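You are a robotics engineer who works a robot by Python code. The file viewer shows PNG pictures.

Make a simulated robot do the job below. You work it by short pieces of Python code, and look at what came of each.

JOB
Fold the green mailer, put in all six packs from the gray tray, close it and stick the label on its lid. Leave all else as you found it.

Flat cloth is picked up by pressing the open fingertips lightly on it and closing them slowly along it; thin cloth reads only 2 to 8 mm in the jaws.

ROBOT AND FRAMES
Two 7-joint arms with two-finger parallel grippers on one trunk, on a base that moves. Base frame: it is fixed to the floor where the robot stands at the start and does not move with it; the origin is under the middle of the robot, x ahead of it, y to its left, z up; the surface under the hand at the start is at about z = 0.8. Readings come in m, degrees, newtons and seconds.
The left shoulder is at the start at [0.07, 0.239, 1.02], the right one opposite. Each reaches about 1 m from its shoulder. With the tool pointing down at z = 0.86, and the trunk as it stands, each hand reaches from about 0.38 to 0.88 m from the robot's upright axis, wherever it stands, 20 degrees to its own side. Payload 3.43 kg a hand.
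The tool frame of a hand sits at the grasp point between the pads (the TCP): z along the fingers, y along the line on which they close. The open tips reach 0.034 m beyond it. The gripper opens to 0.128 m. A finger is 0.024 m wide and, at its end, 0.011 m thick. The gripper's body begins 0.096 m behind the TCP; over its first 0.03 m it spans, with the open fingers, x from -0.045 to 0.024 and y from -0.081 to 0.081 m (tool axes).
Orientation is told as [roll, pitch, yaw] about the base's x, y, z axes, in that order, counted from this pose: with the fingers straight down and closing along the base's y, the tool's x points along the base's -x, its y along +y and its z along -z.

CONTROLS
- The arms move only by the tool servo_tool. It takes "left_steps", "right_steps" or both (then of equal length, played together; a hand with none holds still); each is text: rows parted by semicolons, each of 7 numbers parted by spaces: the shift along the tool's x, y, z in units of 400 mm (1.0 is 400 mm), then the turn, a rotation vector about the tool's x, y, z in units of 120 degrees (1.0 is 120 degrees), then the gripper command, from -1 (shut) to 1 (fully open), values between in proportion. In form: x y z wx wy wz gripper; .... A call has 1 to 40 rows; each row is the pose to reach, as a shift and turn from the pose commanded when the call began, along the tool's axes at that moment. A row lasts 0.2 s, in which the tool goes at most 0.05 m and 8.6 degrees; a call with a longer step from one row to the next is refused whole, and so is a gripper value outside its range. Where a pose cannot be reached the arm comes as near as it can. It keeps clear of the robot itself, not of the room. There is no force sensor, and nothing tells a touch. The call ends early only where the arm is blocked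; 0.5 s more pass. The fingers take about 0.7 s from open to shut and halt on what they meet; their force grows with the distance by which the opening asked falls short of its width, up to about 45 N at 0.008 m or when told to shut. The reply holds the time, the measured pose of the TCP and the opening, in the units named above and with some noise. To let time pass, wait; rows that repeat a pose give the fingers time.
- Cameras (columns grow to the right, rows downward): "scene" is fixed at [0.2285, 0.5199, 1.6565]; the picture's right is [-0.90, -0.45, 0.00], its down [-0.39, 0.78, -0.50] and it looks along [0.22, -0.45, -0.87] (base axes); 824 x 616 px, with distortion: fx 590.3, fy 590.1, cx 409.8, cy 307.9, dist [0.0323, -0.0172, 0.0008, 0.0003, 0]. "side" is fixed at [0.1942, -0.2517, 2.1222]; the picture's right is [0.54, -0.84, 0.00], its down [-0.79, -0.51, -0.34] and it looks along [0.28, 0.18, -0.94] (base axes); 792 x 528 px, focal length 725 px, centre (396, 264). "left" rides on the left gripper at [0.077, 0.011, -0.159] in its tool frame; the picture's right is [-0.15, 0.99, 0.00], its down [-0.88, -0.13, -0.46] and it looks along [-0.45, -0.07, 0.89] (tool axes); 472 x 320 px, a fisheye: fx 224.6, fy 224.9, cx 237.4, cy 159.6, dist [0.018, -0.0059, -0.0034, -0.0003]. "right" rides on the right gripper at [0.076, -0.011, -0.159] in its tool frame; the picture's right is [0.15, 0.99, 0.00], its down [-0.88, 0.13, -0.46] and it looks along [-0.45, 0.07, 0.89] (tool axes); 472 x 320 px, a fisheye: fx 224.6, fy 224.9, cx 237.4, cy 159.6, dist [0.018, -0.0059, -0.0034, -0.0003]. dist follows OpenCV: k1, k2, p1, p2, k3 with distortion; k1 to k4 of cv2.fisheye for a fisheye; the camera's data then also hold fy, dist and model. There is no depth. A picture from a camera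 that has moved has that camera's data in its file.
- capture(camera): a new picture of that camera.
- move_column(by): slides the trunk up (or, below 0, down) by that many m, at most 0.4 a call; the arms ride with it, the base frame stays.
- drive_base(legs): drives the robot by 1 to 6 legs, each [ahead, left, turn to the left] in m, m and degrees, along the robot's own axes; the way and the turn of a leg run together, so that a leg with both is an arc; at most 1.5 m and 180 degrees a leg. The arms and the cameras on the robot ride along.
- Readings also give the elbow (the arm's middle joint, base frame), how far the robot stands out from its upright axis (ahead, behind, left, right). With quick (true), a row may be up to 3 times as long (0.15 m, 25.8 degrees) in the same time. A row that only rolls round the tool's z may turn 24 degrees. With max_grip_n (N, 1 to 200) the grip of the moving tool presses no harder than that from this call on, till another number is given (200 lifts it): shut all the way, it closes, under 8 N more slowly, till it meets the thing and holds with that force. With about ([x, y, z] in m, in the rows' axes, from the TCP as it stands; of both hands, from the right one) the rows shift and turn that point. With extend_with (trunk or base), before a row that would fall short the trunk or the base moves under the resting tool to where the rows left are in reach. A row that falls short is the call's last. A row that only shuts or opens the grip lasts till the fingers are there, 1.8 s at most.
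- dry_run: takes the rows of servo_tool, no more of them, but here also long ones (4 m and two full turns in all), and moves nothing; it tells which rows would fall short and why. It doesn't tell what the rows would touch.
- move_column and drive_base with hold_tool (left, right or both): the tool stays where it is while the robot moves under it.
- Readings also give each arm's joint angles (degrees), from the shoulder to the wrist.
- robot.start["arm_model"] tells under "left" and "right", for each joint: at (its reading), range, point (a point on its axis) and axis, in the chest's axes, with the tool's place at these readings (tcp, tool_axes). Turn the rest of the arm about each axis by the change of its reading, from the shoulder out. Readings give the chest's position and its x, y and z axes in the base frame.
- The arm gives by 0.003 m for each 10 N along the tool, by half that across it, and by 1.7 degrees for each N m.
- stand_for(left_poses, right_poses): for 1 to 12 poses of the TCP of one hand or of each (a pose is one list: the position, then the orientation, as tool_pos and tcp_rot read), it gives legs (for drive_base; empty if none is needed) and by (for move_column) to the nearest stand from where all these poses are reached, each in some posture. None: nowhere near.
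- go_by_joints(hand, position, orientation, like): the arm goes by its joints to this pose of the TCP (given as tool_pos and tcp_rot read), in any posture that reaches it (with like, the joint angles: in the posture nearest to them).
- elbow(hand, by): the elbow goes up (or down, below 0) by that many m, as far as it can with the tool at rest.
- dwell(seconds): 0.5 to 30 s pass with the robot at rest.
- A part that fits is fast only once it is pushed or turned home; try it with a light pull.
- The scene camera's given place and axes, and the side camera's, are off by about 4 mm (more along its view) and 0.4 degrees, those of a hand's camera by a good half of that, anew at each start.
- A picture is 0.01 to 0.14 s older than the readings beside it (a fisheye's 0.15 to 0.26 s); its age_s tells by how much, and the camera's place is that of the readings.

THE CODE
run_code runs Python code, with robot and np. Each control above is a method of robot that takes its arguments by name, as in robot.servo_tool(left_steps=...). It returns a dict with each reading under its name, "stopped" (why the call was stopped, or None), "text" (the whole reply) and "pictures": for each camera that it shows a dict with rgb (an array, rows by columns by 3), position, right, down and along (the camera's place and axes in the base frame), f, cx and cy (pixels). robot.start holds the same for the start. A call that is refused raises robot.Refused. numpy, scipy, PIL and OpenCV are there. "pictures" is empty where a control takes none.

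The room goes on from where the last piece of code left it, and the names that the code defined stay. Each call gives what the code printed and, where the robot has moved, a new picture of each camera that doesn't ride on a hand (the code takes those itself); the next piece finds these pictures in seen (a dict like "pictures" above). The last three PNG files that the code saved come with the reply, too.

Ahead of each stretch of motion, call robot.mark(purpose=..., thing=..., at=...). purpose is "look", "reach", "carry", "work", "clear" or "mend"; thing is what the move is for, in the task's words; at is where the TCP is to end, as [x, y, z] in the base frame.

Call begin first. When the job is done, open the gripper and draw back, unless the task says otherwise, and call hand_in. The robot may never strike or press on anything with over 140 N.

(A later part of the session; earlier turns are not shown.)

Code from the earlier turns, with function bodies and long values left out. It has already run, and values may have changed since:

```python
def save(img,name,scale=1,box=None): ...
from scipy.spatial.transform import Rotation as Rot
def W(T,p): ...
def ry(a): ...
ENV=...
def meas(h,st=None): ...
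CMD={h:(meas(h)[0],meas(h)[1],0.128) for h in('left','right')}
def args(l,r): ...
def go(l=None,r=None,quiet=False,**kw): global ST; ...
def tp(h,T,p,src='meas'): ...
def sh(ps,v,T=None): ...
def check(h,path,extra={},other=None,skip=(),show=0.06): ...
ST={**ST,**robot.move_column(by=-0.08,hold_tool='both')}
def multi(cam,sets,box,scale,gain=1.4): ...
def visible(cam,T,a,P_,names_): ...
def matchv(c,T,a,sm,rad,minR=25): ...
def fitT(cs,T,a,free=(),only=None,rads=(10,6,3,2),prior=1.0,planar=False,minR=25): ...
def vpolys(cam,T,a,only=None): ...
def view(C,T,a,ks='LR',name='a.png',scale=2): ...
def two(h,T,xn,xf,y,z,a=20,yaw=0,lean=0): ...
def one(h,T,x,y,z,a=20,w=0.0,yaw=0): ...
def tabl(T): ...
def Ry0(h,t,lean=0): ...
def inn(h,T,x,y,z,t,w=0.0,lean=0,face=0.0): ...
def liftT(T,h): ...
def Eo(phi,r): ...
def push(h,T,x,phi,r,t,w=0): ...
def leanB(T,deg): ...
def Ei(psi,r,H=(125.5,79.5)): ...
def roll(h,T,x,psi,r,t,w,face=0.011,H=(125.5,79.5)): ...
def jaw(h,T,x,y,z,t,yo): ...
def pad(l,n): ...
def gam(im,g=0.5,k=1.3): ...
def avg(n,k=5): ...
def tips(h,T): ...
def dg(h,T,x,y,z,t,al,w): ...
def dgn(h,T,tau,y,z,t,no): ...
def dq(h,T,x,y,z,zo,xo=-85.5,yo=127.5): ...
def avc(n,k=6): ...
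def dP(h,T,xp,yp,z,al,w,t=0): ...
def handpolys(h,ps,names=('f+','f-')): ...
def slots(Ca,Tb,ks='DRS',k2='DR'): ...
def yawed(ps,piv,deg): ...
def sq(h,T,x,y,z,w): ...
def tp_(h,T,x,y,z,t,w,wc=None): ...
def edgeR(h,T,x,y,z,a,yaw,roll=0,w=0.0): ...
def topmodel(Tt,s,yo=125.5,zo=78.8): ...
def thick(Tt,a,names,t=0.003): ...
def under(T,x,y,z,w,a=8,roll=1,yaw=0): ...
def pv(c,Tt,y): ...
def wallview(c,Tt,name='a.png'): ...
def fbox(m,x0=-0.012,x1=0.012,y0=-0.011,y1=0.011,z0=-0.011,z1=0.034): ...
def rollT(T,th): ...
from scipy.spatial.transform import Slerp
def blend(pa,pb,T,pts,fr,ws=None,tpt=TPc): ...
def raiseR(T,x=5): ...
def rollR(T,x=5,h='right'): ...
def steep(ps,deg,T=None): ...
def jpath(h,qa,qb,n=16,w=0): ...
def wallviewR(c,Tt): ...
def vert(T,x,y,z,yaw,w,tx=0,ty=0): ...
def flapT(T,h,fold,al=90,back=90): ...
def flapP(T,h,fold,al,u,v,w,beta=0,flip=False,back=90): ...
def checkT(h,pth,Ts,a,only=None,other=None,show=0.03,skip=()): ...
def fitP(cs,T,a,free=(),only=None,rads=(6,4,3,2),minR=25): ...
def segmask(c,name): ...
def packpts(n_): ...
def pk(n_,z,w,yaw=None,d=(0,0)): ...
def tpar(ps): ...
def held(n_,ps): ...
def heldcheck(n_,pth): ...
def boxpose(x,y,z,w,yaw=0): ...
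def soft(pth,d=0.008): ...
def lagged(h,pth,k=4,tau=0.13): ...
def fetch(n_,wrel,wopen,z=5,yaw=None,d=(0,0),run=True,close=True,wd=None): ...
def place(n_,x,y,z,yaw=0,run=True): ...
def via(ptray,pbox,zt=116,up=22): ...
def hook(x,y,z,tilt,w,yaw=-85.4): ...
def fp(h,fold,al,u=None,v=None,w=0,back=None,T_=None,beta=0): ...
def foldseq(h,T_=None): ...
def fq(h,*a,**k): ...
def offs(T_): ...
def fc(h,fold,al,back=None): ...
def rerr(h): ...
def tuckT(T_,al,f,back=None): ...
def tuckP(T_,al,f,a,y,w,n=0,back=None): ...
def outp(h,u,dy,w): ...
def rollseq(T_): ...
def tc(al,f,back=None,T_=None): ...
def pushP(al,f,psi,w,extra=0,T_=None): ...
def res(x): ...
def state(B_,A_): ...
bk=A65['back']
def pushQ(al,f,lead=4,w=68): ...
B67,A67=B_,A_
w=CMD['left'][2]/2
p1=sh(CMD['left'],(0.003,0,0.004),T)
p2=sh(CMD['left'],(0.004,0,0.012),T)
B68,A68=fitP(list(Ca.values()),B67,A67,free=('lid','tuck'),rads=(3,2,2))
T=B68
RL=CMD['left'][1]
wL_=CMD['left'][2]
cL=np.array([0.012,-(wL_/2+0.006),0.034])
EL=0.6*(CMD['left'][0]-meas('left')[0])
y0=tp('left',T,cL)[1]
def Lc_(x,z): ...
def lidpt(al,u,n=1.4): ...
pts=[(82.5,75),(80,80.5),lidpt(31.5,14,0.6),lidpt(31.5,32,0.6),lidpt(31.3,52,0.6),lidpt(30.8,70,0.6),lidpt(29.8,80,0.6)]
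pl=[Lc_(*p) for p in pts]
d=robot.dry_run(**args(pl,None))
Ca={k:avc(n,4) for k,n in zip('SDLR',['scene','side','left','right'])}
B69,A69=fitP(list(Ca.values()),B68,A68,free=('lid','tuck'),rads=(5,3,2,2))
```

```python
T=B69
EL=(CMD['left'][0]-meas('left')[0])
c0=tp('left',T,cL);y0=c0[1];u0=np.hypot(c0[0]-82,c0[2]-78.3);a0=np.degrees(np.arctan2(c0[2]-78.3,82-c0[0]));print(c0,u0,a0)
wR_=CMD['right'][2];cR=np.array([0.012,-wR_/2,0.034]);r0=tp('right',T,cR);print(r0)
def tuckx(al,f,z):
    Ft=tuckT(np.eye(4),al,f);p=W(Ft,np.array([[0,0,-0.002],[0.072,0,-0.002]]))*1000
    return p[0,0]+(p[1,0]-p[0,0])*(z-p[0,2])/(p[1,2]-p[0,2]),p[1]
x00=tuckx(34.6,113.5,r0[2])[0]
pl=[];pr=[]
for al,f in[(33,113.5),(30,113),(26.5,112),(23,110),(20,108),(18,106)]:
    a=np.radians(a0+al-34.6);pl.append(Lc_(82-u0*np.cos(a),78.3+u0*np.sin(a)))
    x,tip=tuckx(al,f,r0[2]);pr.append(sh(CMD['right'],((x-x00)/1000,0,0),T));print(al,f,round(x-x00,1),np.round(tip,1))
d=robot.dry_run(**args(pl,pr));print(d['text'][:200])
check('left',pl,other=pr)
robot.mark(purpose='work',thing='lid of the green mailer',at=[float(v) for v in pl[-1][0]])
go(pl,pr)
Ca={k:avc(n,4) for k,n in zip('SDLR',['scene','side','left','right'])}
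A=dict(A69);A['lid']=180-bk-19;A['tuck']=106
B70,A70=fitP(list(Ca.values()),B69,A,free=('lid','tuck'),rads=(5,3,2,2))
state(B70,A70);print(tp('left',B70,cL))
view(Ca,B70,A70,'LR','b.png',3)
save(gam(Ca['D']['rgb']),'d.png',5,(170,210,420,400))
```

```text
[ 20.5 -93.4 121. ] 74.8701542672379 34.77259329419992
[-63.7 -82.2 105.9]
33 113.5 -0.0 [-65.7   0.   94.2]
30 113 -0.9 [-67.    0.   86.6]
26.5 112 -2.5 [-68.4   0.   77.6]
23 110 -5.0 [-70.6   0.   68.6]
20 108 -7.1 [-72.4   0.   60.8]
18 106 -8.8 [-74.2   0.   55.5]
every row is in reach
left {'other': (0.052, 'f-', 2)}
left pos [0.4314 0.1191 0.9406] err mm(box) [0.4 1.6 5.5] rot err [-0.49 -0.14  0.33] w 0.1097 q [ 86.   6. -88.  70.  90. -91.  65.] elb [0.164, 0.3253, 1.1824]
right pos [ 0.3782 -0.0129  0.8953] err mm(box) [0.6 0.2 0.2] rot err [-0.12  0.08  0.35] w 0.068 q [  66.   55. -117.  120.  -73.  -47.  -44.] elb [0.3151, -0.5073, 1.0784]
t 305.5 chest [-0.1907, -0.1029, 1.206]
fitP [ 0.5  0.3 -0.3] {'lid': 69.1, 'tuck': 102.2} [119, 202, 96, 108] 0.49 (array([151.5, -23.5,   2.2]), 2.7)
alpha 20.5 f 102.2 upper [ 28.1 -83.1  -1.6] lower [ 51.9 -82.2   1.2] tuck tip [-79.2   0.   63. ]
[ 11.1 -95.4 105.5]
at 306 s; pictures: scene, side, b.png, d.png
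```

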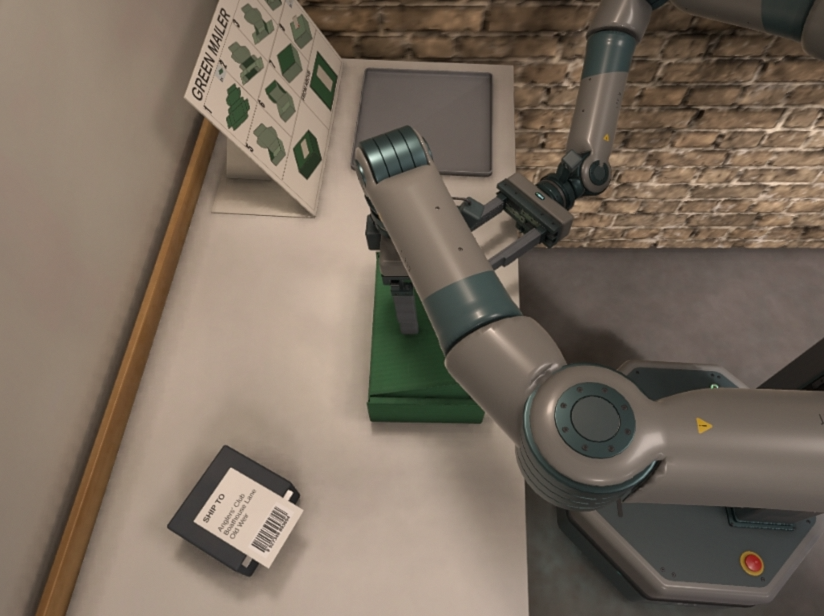

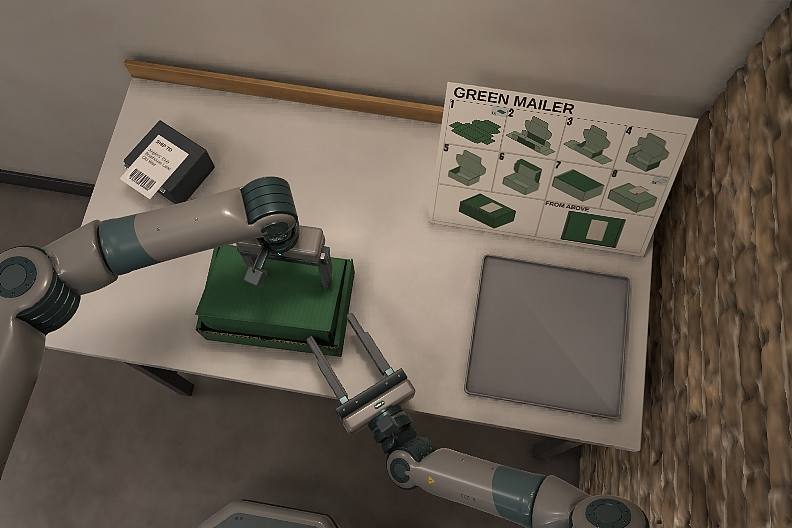

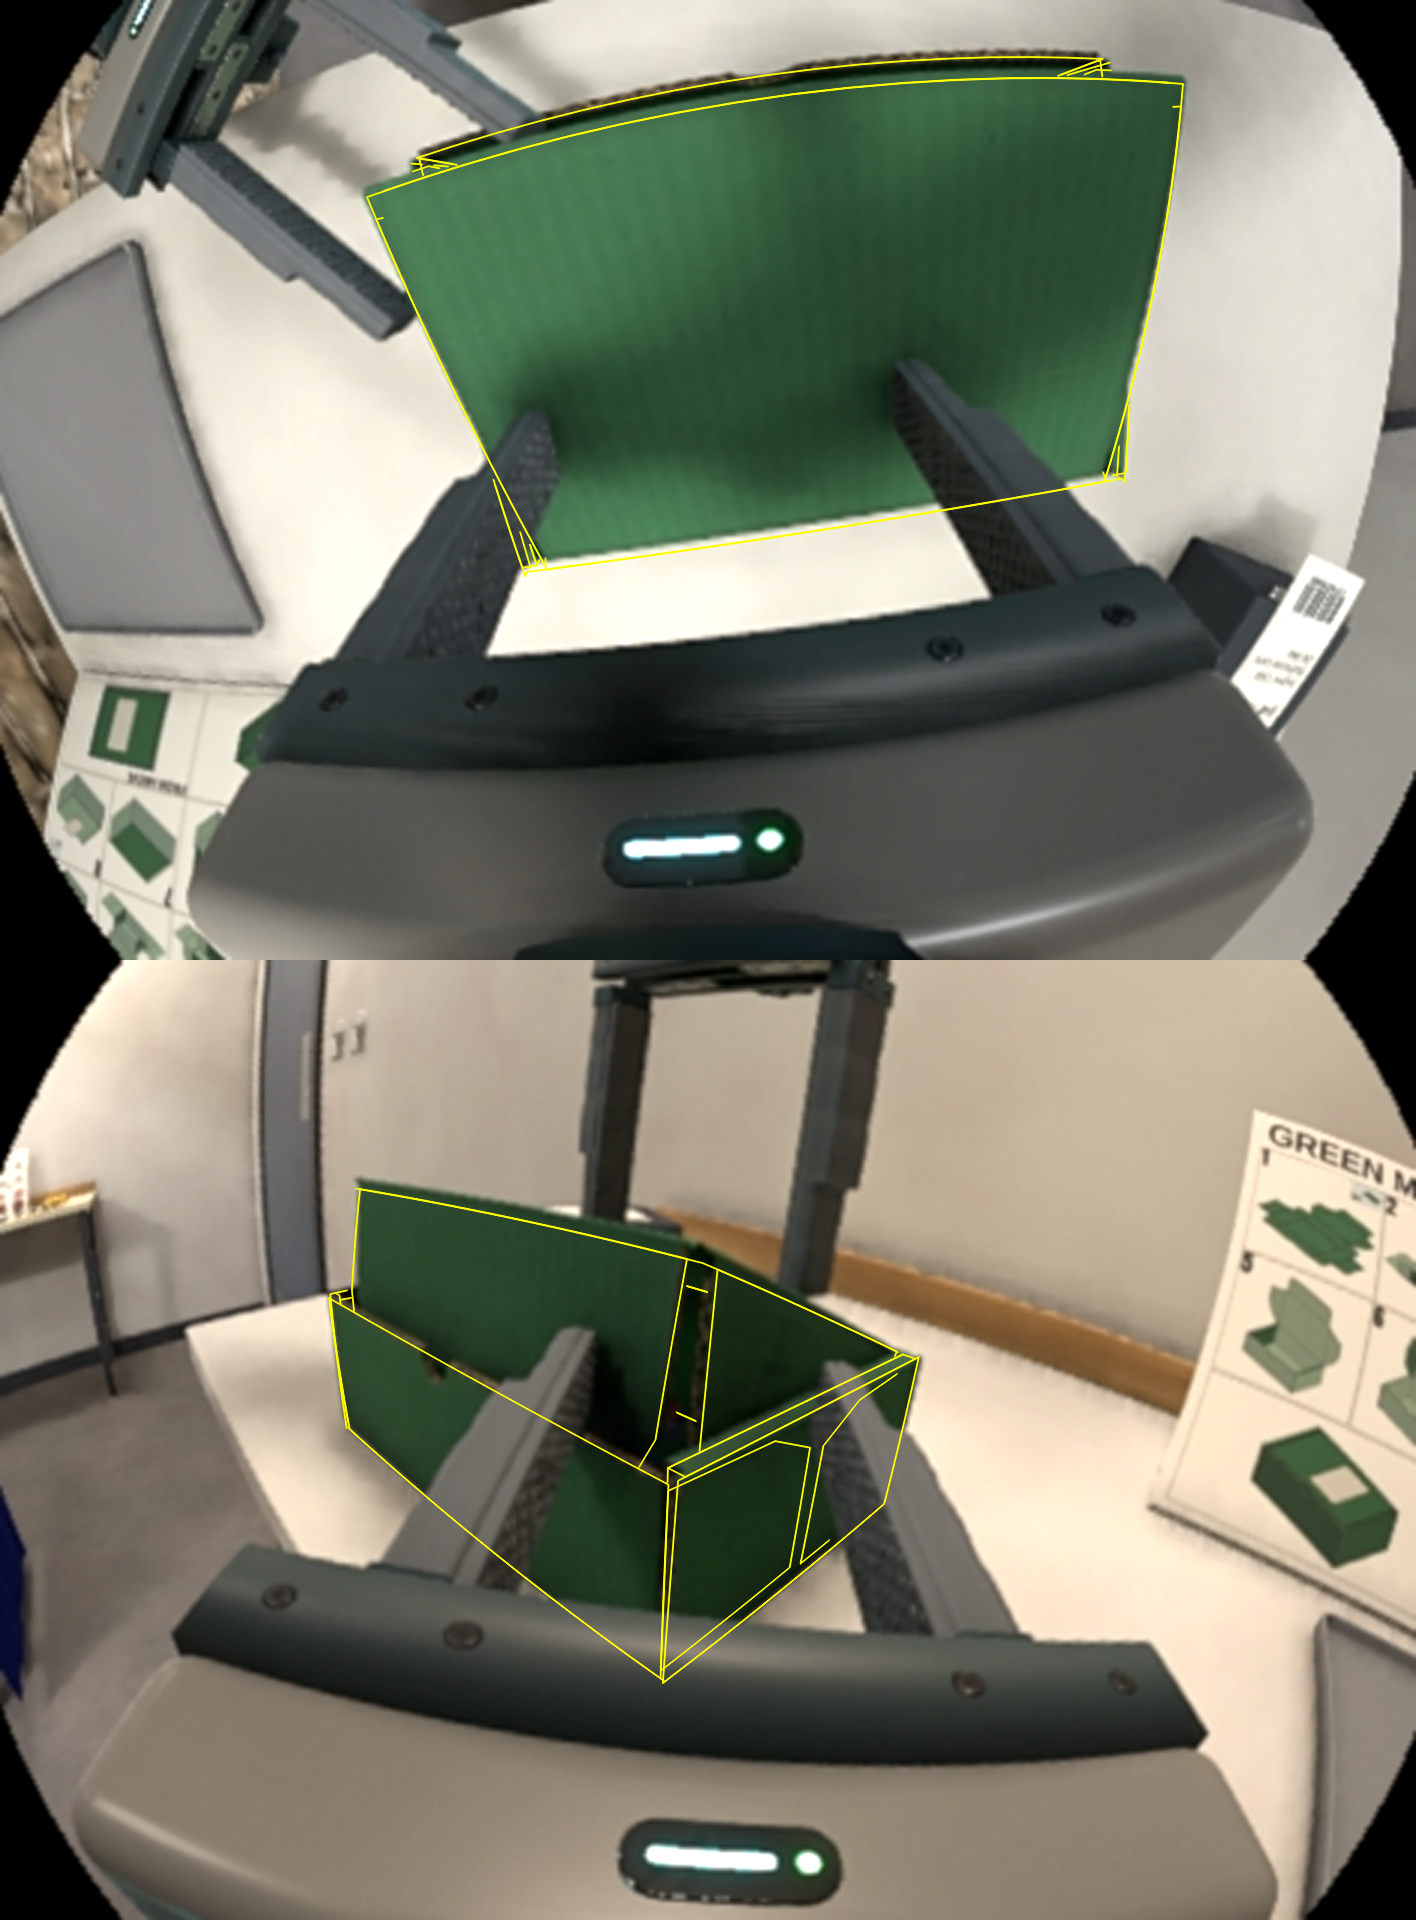

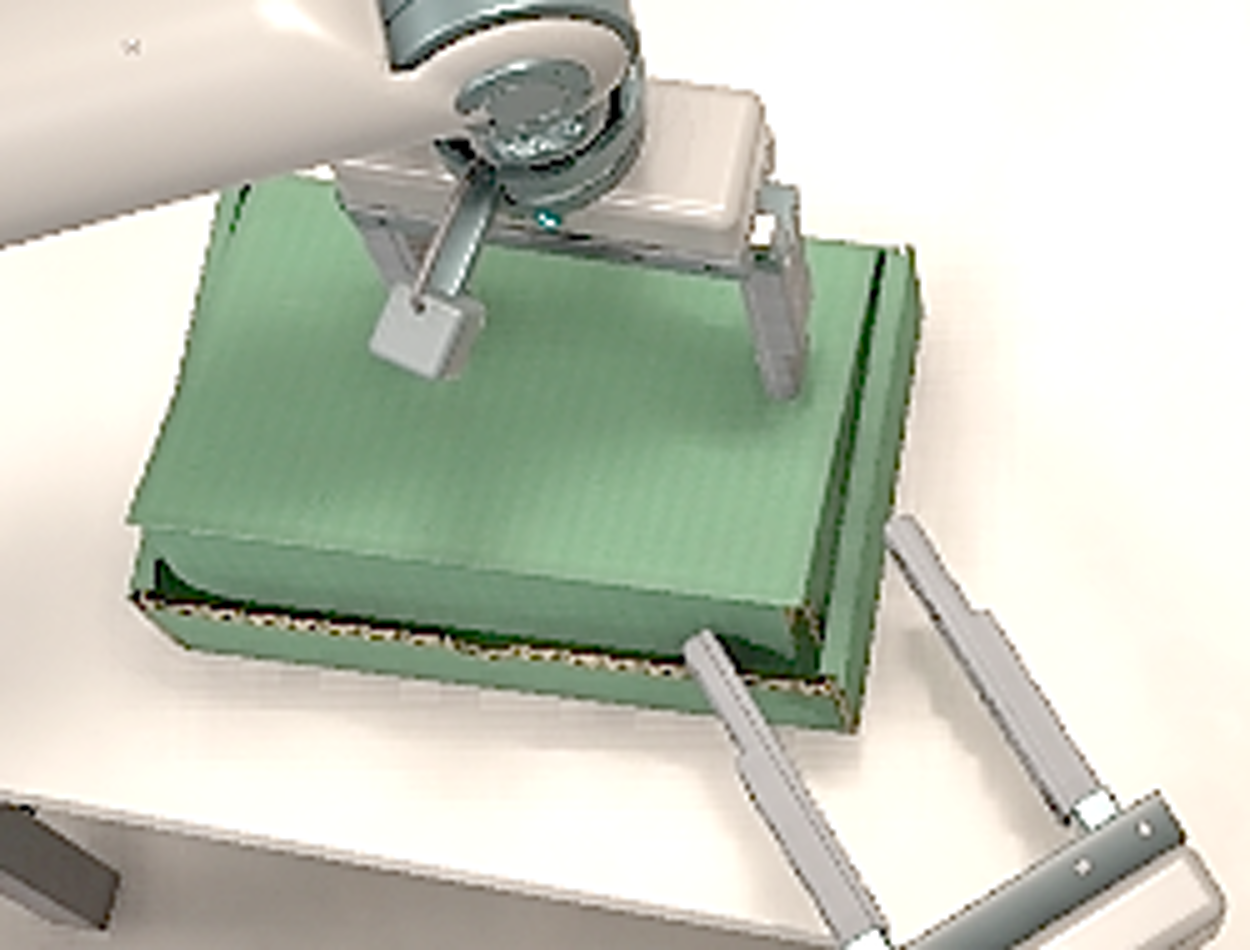

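```python
T=B70
EL=np.array([0.,0,0])+T[:3,:3]@np.array([-0.0004,-0.0016,-0.001])
c0=tp('left',T,cL);y0=c0[1];u0=np.hypot(c0[0]-82,c0[2]-78.3);a0=np.degrees(np.arctan2(c0[2]-78.3,82-c0[0]));print(c0,u0,a0)
RL0=CMD['left'][1];RLe=vert(T,0,0,0,0,110,1)[1]
RLe=T[:3,:3]@ry(-4.5)@T[:3,:3].T@RL0
print(np.round(T[:3,:3].T@RLe,3))
S_=Slerp([0,1],Rot.from_matrix([RL0,RLe]))
pl=[];pr=[]
als=[18,16,12.5,8.5,5,2.5,1.0]
for i,al in enumerate(als):
    RL=S_(i/(len(als)-1)).as_matrix();a=np.radians(al);pl.append(Lc_(82-u0*np.cos(a),78.3+u0*np.sin(a)))
for d_ in (8,20,31,38,40,40,40):
    pr.append((CMD['right'][0]-CMD['right'][1][:,2]*d_/1000+np.array([0,0,d_*0.25/1000]),CMD['right'][1],CMD['right'][2]))
print(np.round((pl[0][0]-CMD['left'][0])*1000,1))
d=robot.dry_run(**args(pl,pr));print(d['text'][:200])
check('left',pl,other=pr)
robot.mark(purpose='work',thing='lid of the green mailer',at=[float(v) for v in pl[-1][0]])
go(pl,pr)
Ca={k:avc(n,4) for k,n in zip('SDLR',['scene','side','left','right'])}
A=dict(A70);A['lid']=180-bk-2;A['tuck']=92
B71,A71=fitP(list(Ca.values()),B70,A,free=('lid',),rads=(5,3,2,2))
state(B71,A71);print(tp('left',B71,cL))
save(np.vstack([gam(Ca['L']['rgb']),gam(Ca['R']['rgb'])]),'b.png',3)
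save(gam(Ca['D']['rgb']),'d.png',5,(170,210,420,400))
```

```text
[ 11.1 -95.4 105.5] 75.93846192806384 20.98875789209808
[[-0.999  0.034  0.009]
 [ 0.034  0.999  0.002]
 [-0.009  0.003 -1.   ]]
[-0.4 -0.8  1.2]
every row is in reach
left {}
left pos [0.4238 0.1135 0.9185] err mm(box) [-1.6  0.1  3.1] rot err [-0.36  0.07 -0.11] w 0.11 q [ 85.   7. -90.  76.  85. -88.  69.] elb [0.1599, 0.3301, 1.1774]
right pos [ 0.3619 -0.0491  0.9045] err mm(box) [ 1.2  0.  -0.3] rot err [ 0.02  0.07 -0.05] w 0.068 q [  65.   60. -118.  124.  -77.  -47.  -44.] elb [0.2964, -0.5405, 1.0967]
t 307.8 chest [-0.1917, -0.1019, 1.21]
fitP [-2.3 -2.  -0. ] {'lid': 86.5} [123, 160, 116, 163] 0.5 (array([149.3, -25.6,   2.2]), 2.7)
alpha 3.2 f 92.0 upper [ -28.2 -106.9  -24.1] lower [  -4.2 -105.9  -24.2] tuck tip [-80.1  -0.   15.2]
[  6.2 -95.   82.1]
at 308 s; pictures: scene, side, b.png, d.png
```

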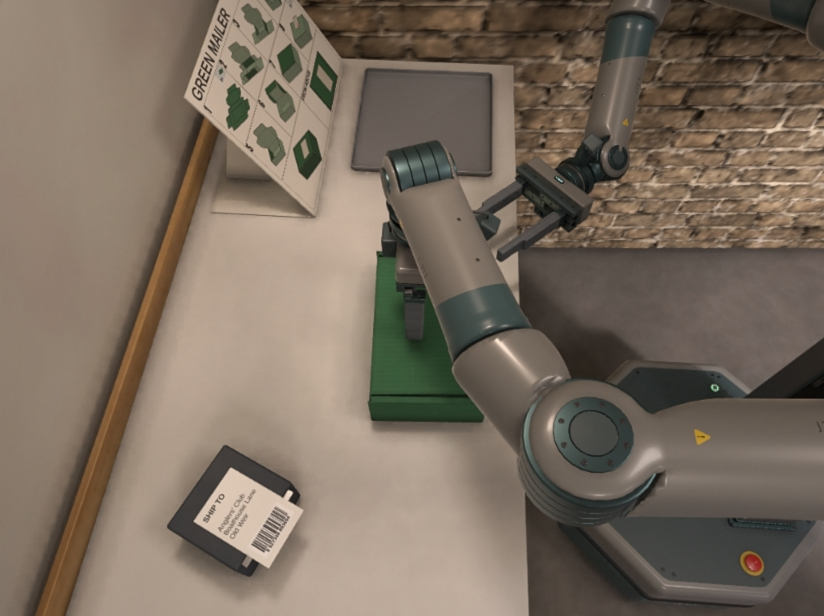

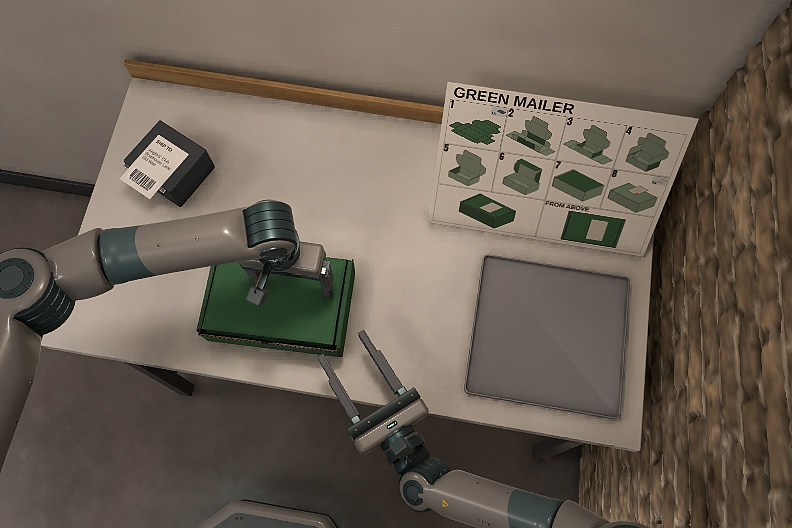

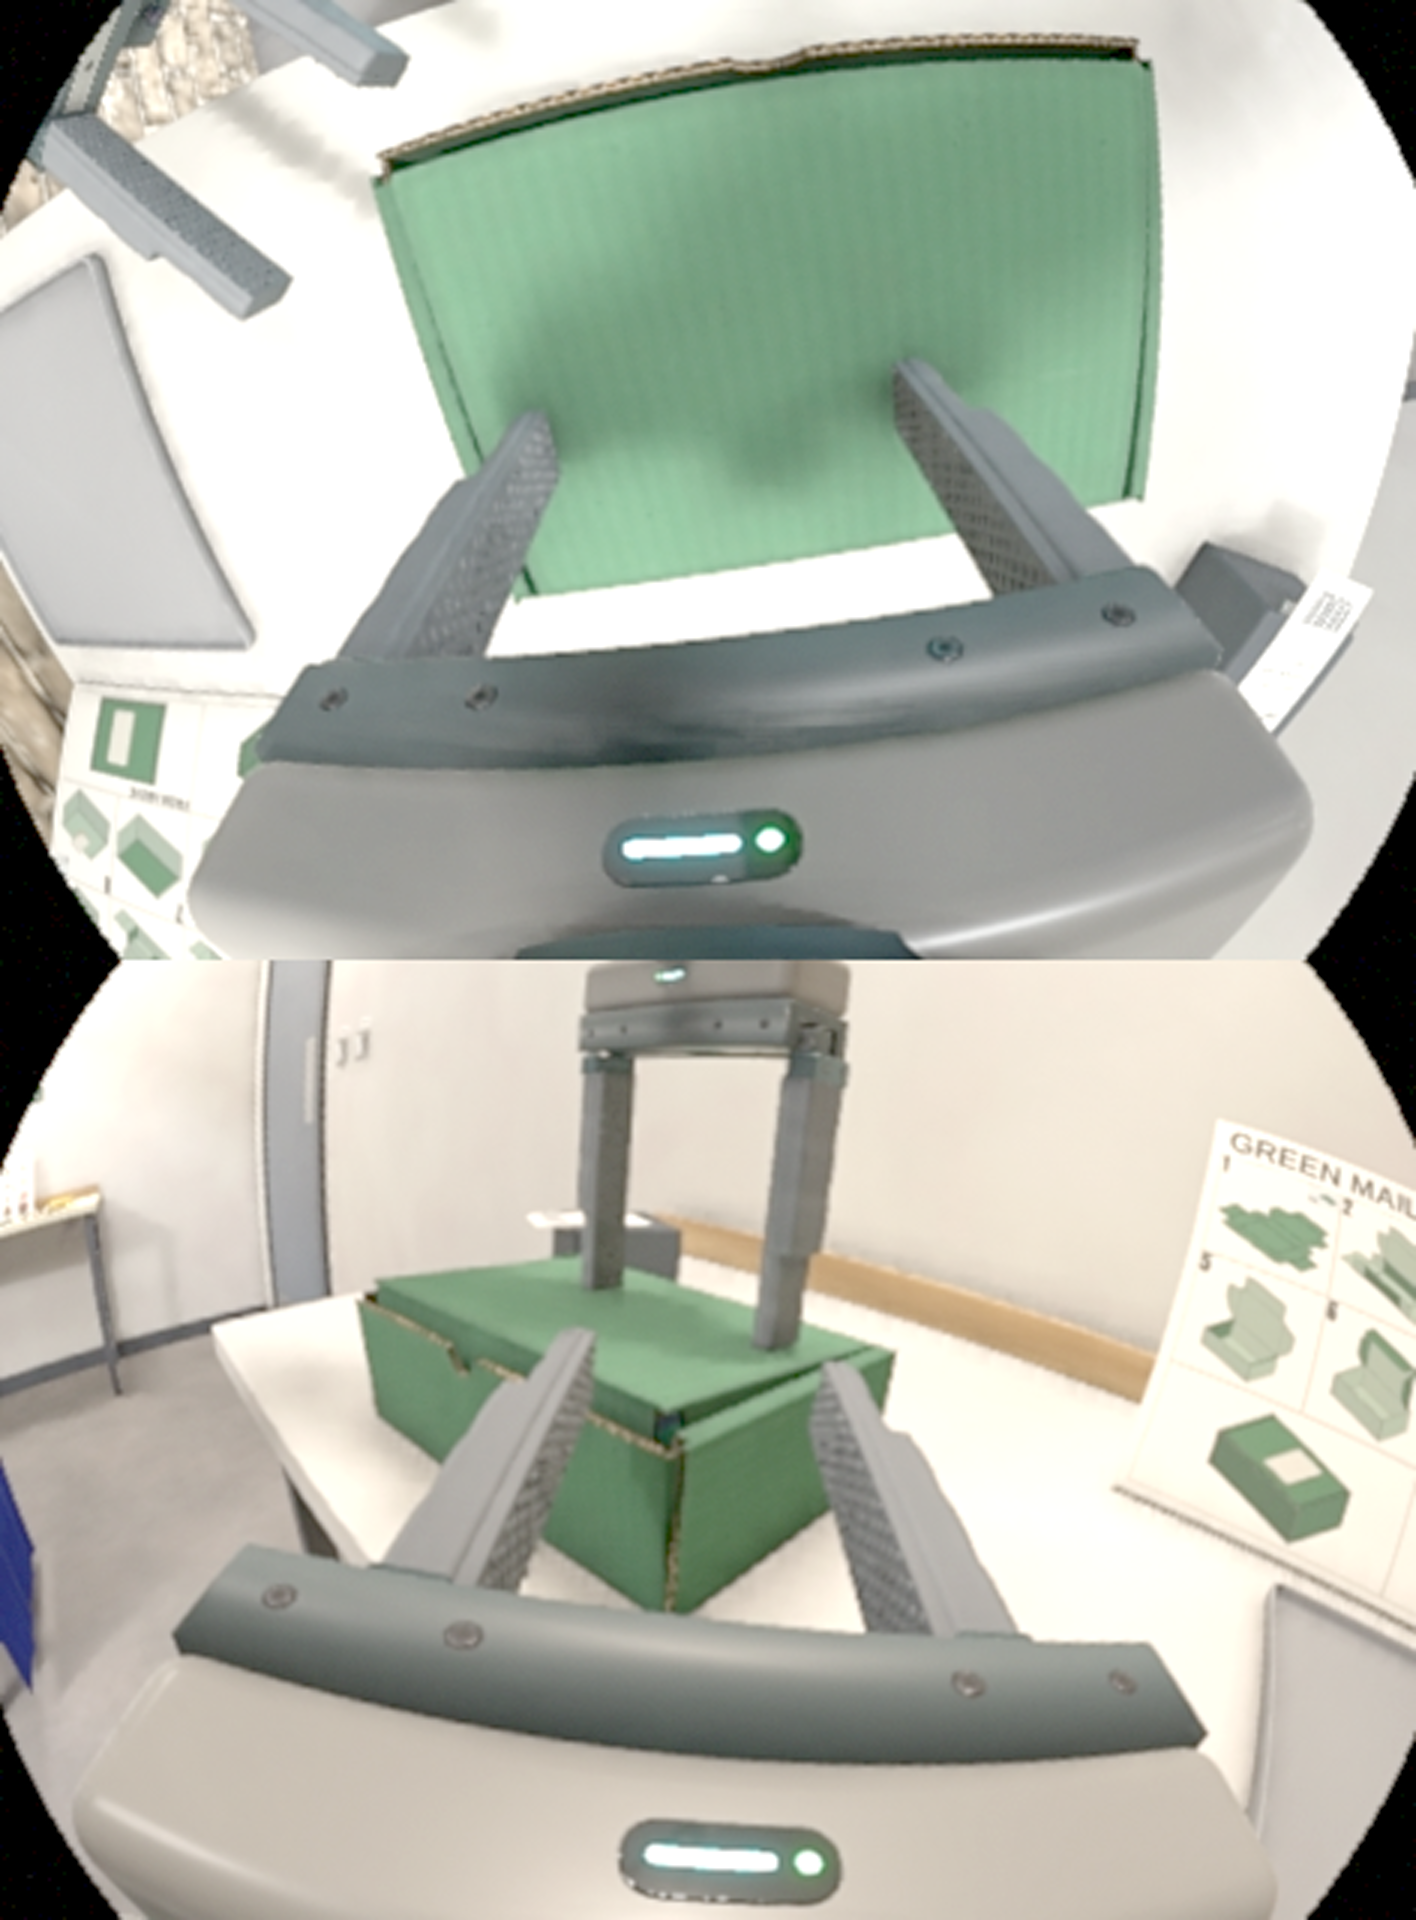

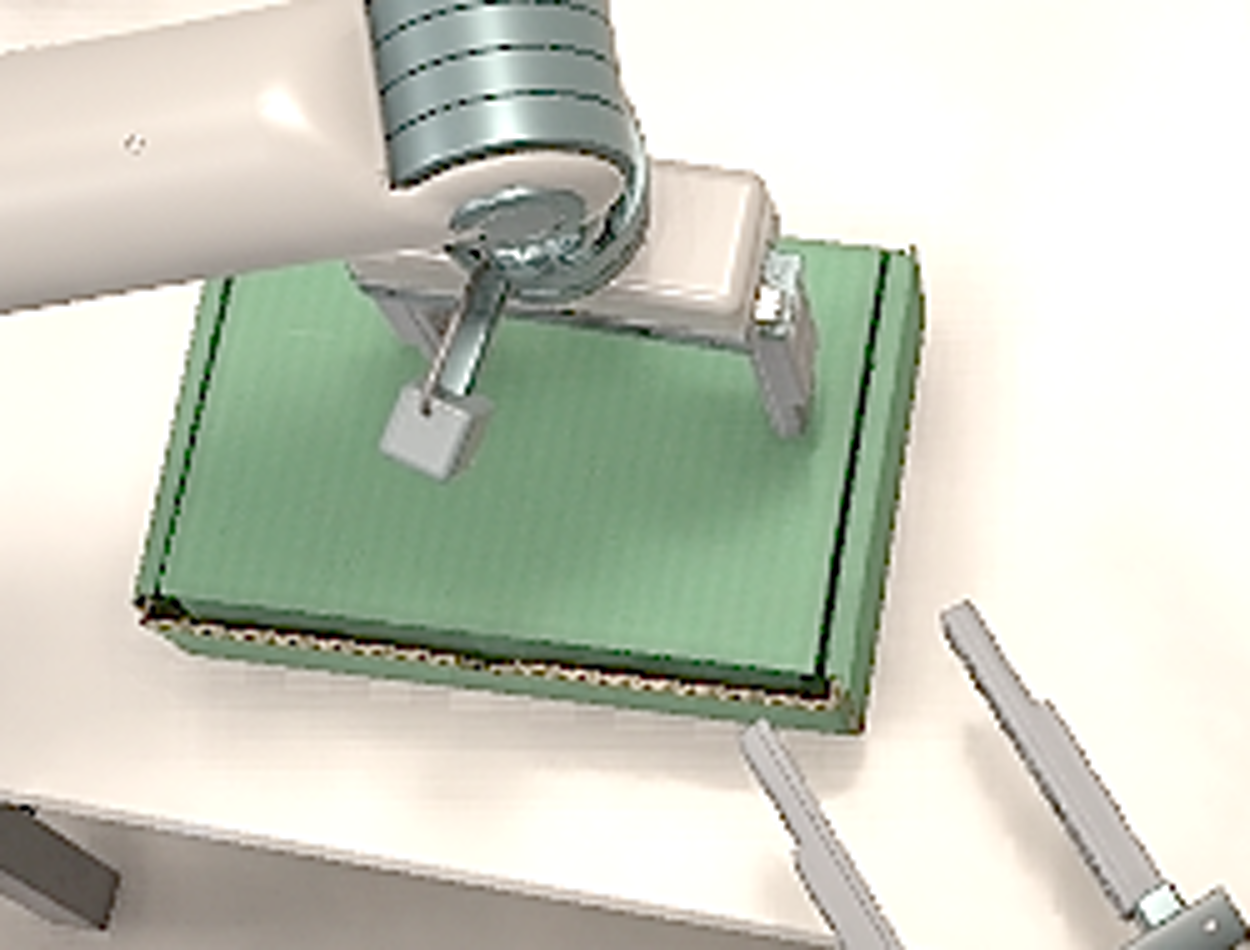

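```python
T=B71
pl=[sh(CMD['left'],(0,0,-0.003),T),sh(CMD['left'],(0,0,-0.005),T),sh(CMD['left'],(0,0,-0.005),T)]
robot.mark(purpose='work',thing='lid of the green mailer',at=[float(v) for v in pl[-1][0]])
go(pl,None)
Ca={k:avc(n,4) for k,n in zip('SDLR',['scene','side','left','right'])}
A=dict(A71);A['lid']=180-bk;A['tuck']=90
B72,A72=fitP(list(Ca.values()),B71,A,free=('lid','front','back'),rads=(4,3,2,2))
state(B72,A72);print(tp('left',B72,cL))
save(gam(Ca['R']['rgb']),'b.png',8,(105,80,315,230))
view(Ca,B72,A72,'LR','a.png',3)
save(gam(Ca['D']['rgb']),'d.png',5,(170,210,420,400))
```

```text
left pos [0.424  0.1142 0.9147] err mm(box) [-1.2  0.7  4.3] rot err [-0.26  0.08 -0.11] w 0.11 q [ 85.   7. -90.  76.  85. -87.  69.] elb [0.1586, 0.3305, 1.1697]
right pos [ 0.3637 -0.0481  0.906 ] err mm(box) [3.3 0.4 1.2] rot err [0.1  0.13 0.05] w 0.068 q [  65.   60. -118.  124.  -77.  -47.  -44.] elb [0.2976, -0.5415, 1.0946]
t 308.5 chest [-0.1917, -0.1016, 1.21]
fitP [0.1 0.2 0. ] {'lid': 88.7, 'front': 85.6, 'back': 89.7} [125, 162, 128, 183] 0.48 (array([149.4, -25.4,   2.2]), 2.7)
alpha 1.6 f 90.0 upper [ -33.9 -107.   -23.4] lower [  -9.9 -105.9  -23.3] tuck tip [-79.9   0.   10.9]
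[  6.6 -94.6  78.2]
at 309 s; pictures: scene, side, b.png, a.png, d.png
```

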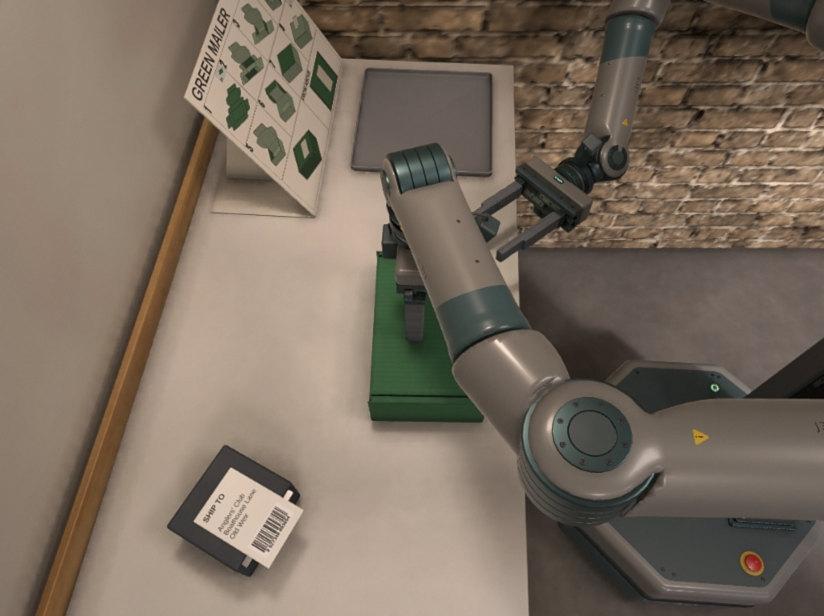

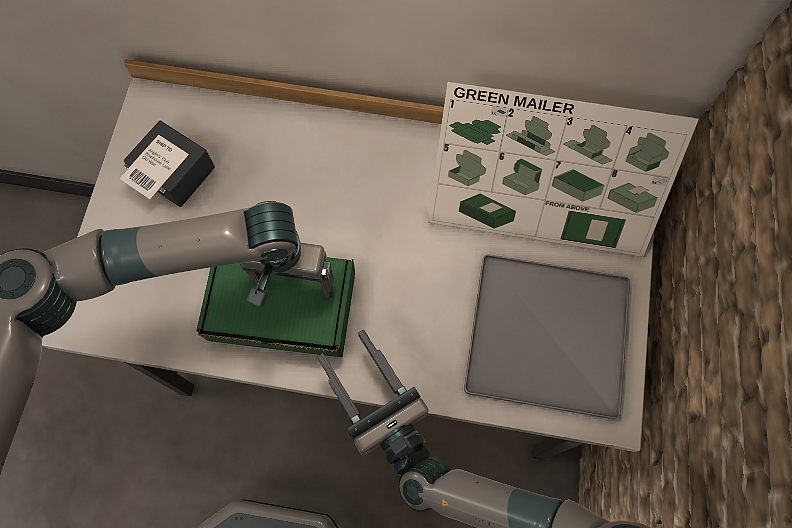

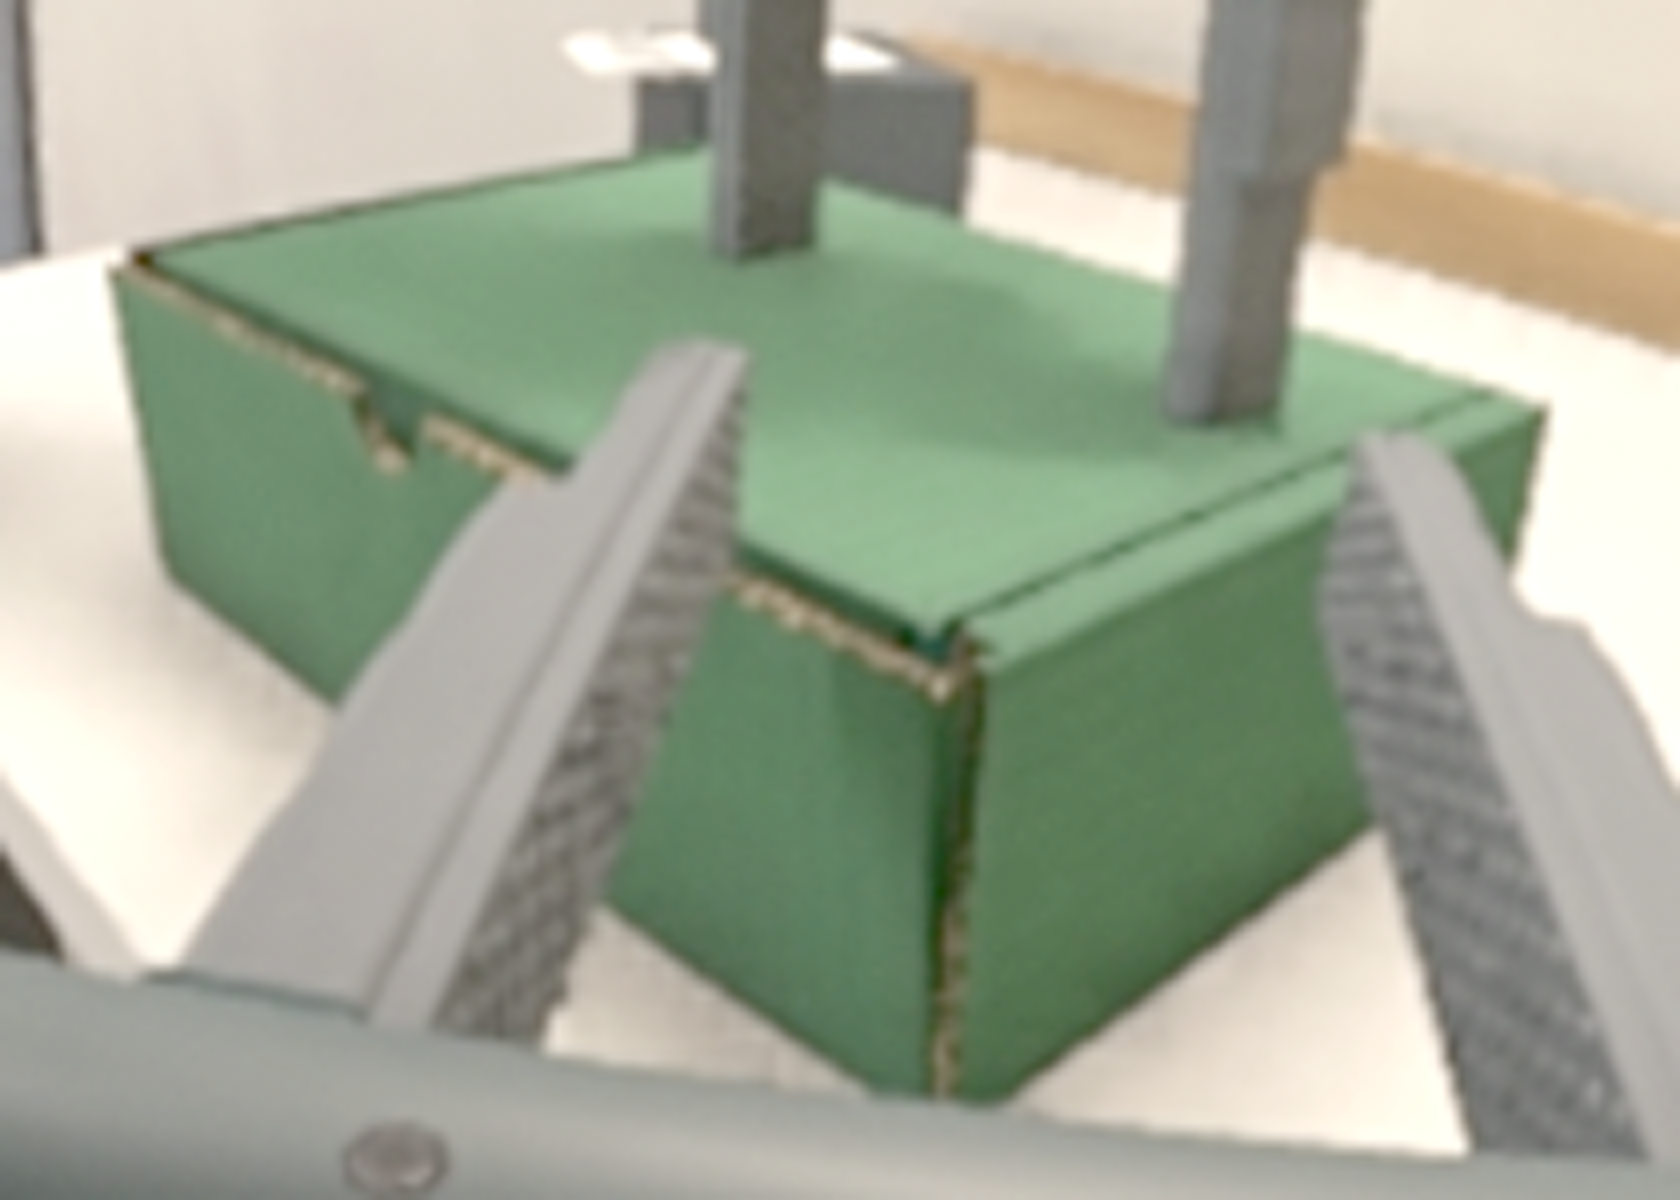

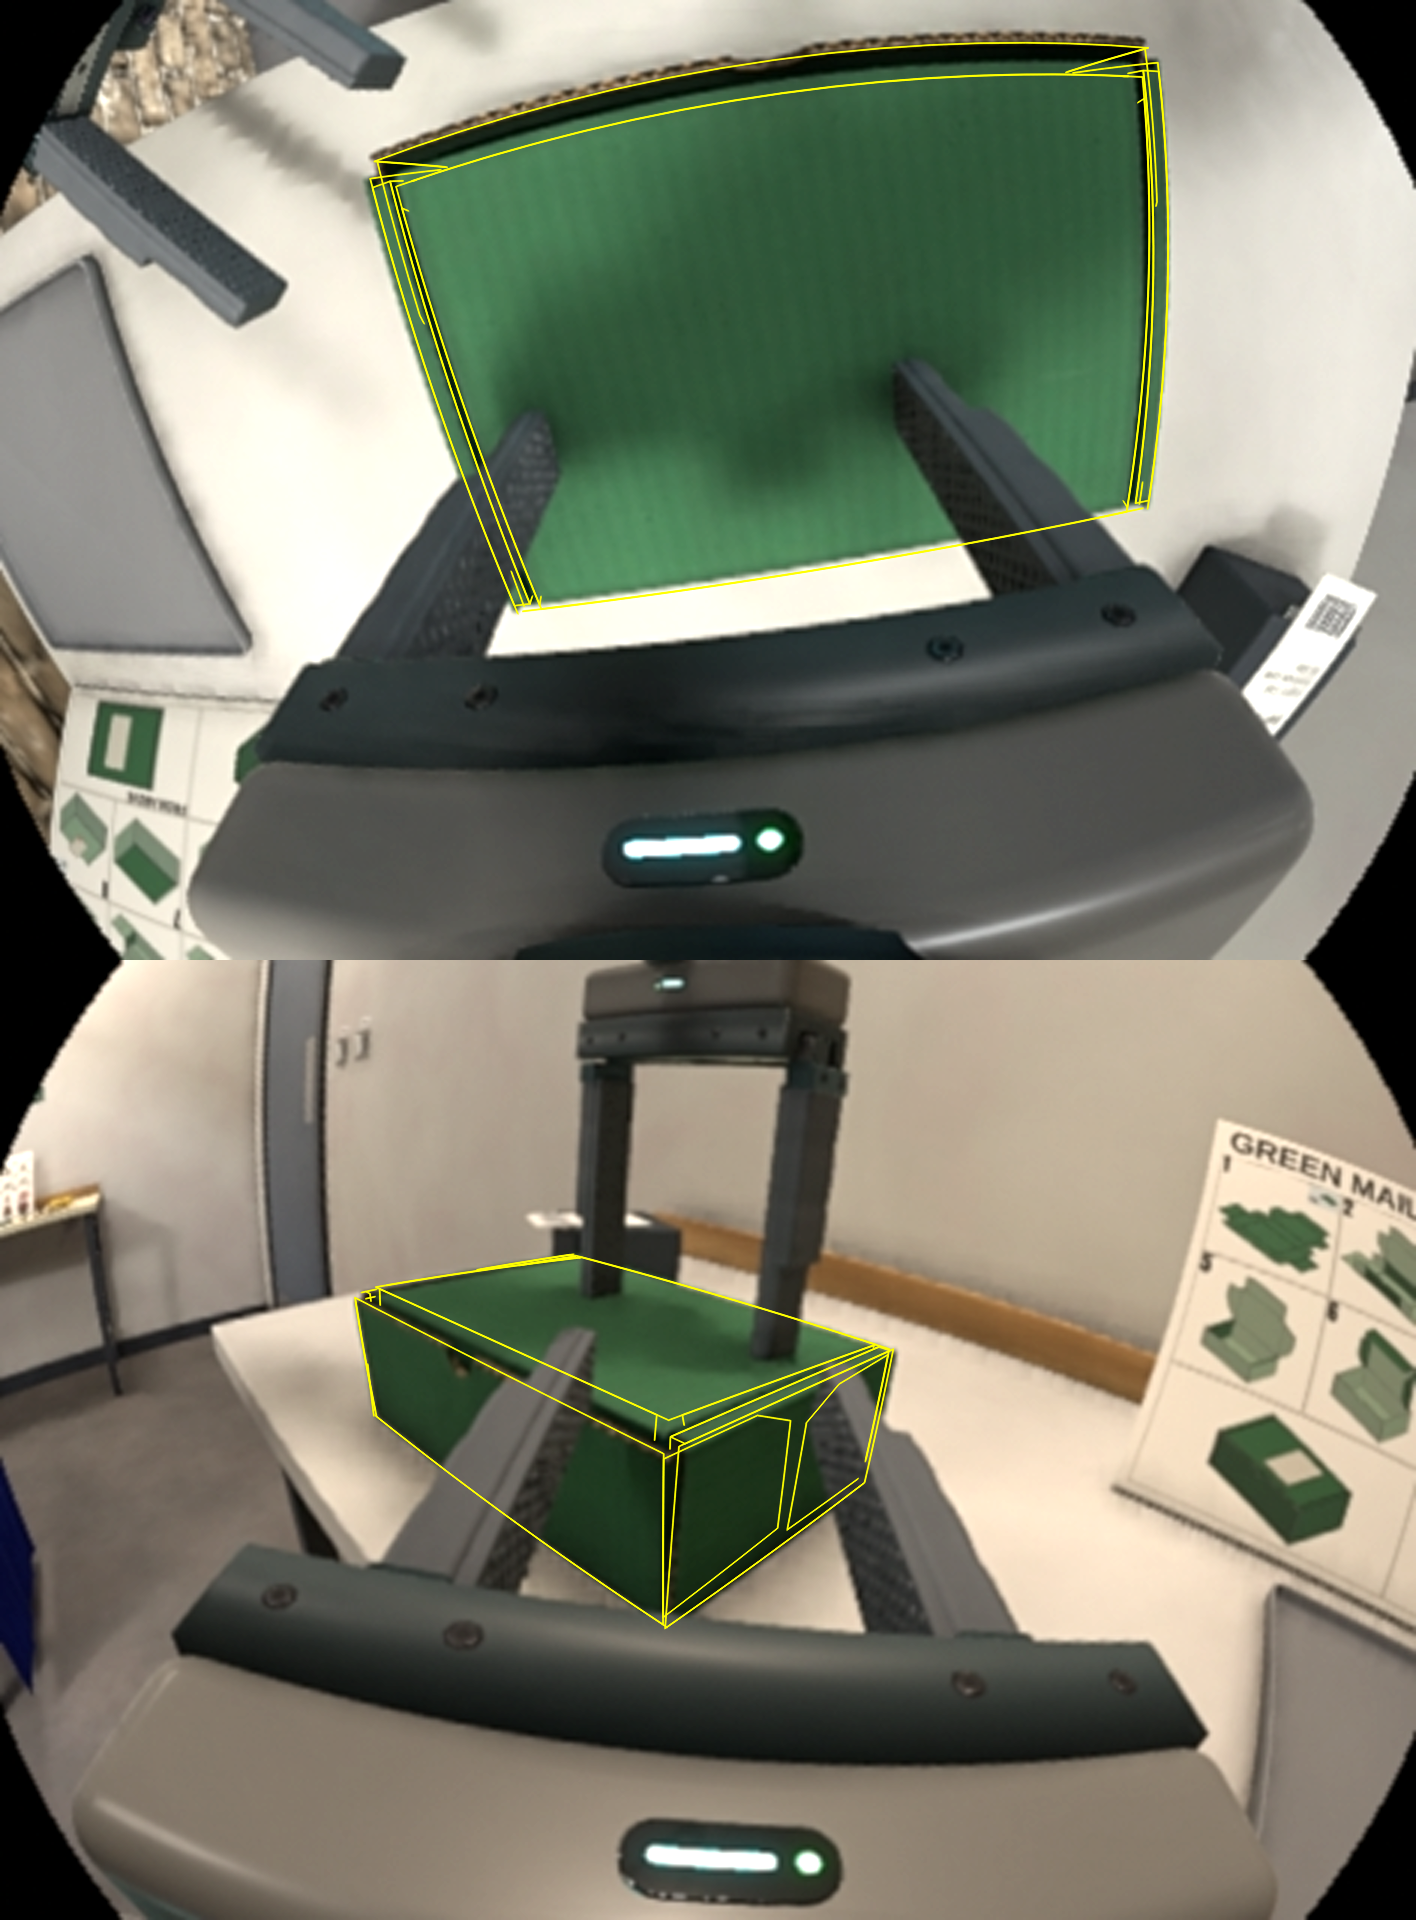

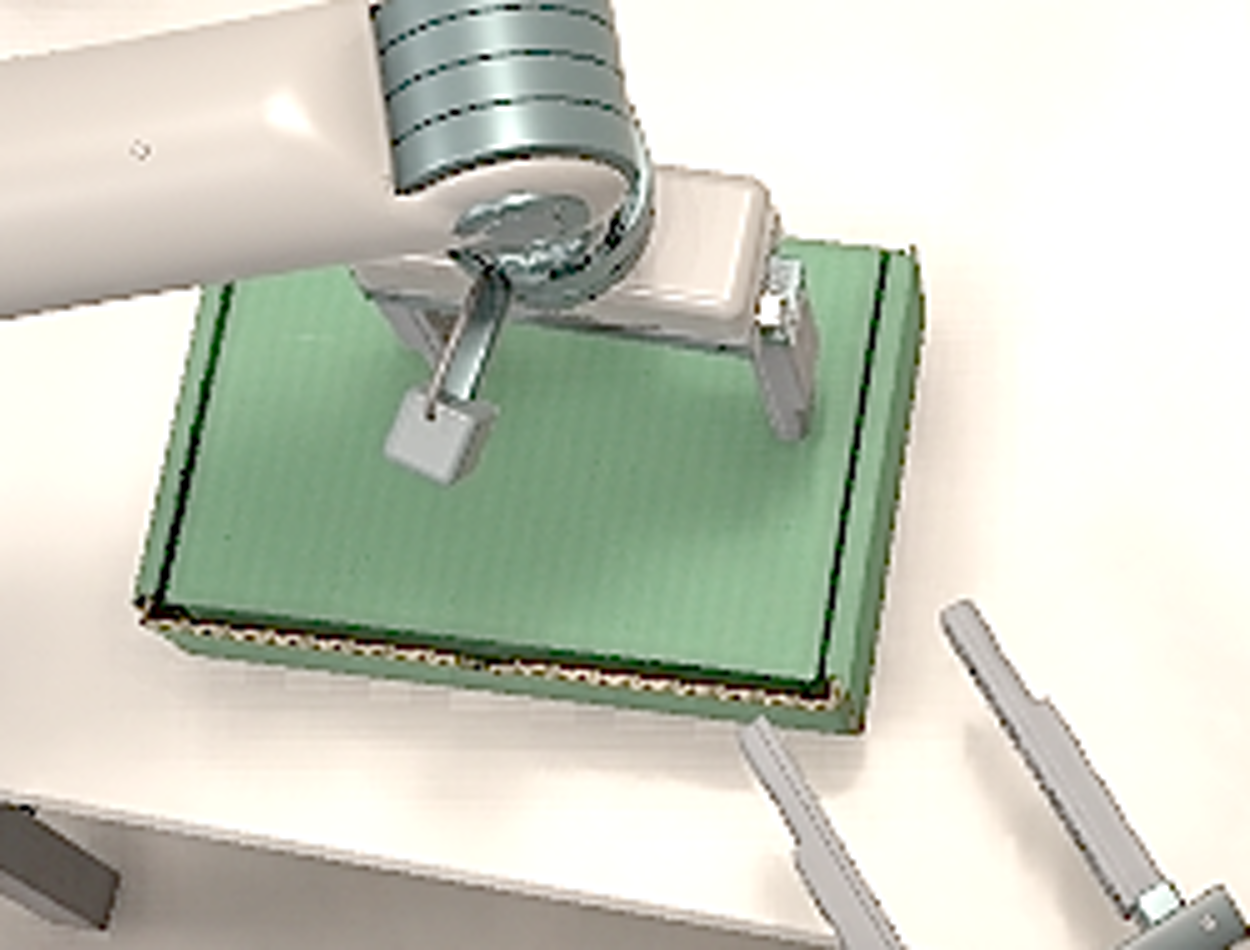

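```python
T=B72;A72['lid']=90.3
print(tp('right',T,cR),tp('right',T,(-0.012,-wR_/2,0.034)),tp('right',T,(-0.012,wR_/2,0.034)))
print(list(ENV.keys()),ST.keys())
print(robot.start['arm_model']['left'])
```

```text
[ -98.9 -107.   117.4] [ -99.5 -105.9   93.4] [ -56.5 -158.5   90. ]
['card', 'disp', 'label', 'tray'] dict_keys(['stopped', 'text', 't', 'left_tool_pos', 'left_tcp_rot', 'left_grip_width', 'left_joint angles', 'left_elbow', 'right_tool_pos', 'right_tcp_rot', 'right_grip_width', 'right_joint angles', 'right_elbow', 'trunk travel left (down, up)', 'robot x, y, heading', 'stands out', 'chest position', 'chest axes', 'pictures', 'arm_model', "left joints allow a turn about the tool's z of", "right joints allow a turn about the tool's z of"])
{'at': [108.95, 62.76, -80.36, 94.62, 101.6, -115.32, 35.24], 'range': [[-66.0, 170.0], [-23.0, 147.0], [-147.0, 147.0], [2.0, 144.0], [-164.0, 164.0], [-115.0, 115.0], [-172.0, 172.0]], 'point': [[0.0655, 0.1617, 0.0009], [0.0655, 0.2378, 0.001], [0.1211, 0.352, 0.0206], [0.2759, 0.6039, 0.0807], [0.3712, 0.5754, 0.1333], [0.5395, 0.4559, 0.2322], [0.5399, 0.456, 0.1772]], 'axis': [[0.0, -1.0, -0.0016], [-0.3289, -0.0015, 0.9444], [-0.4322, -0.8889, -0.152], [0.4649, -0.0752, -0.8821], [-0.7354, 0.522, -0.4321], [-0.5765, -0.8171, -0.0061], [-0.0076, -0.0021, 1.0]], 'slides': [False, False, False, False, False, False, False], 'tcp': [0.5413, 0.4564, -0.0038], 'tool_axes': [[-1.0, -0.0005, -0.0076], [-0.0006, 1.0, 0.0021], [0.0076, 0.0021, -1.0]]}
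at 309 s; pictures: none, as the robot has not moved
```

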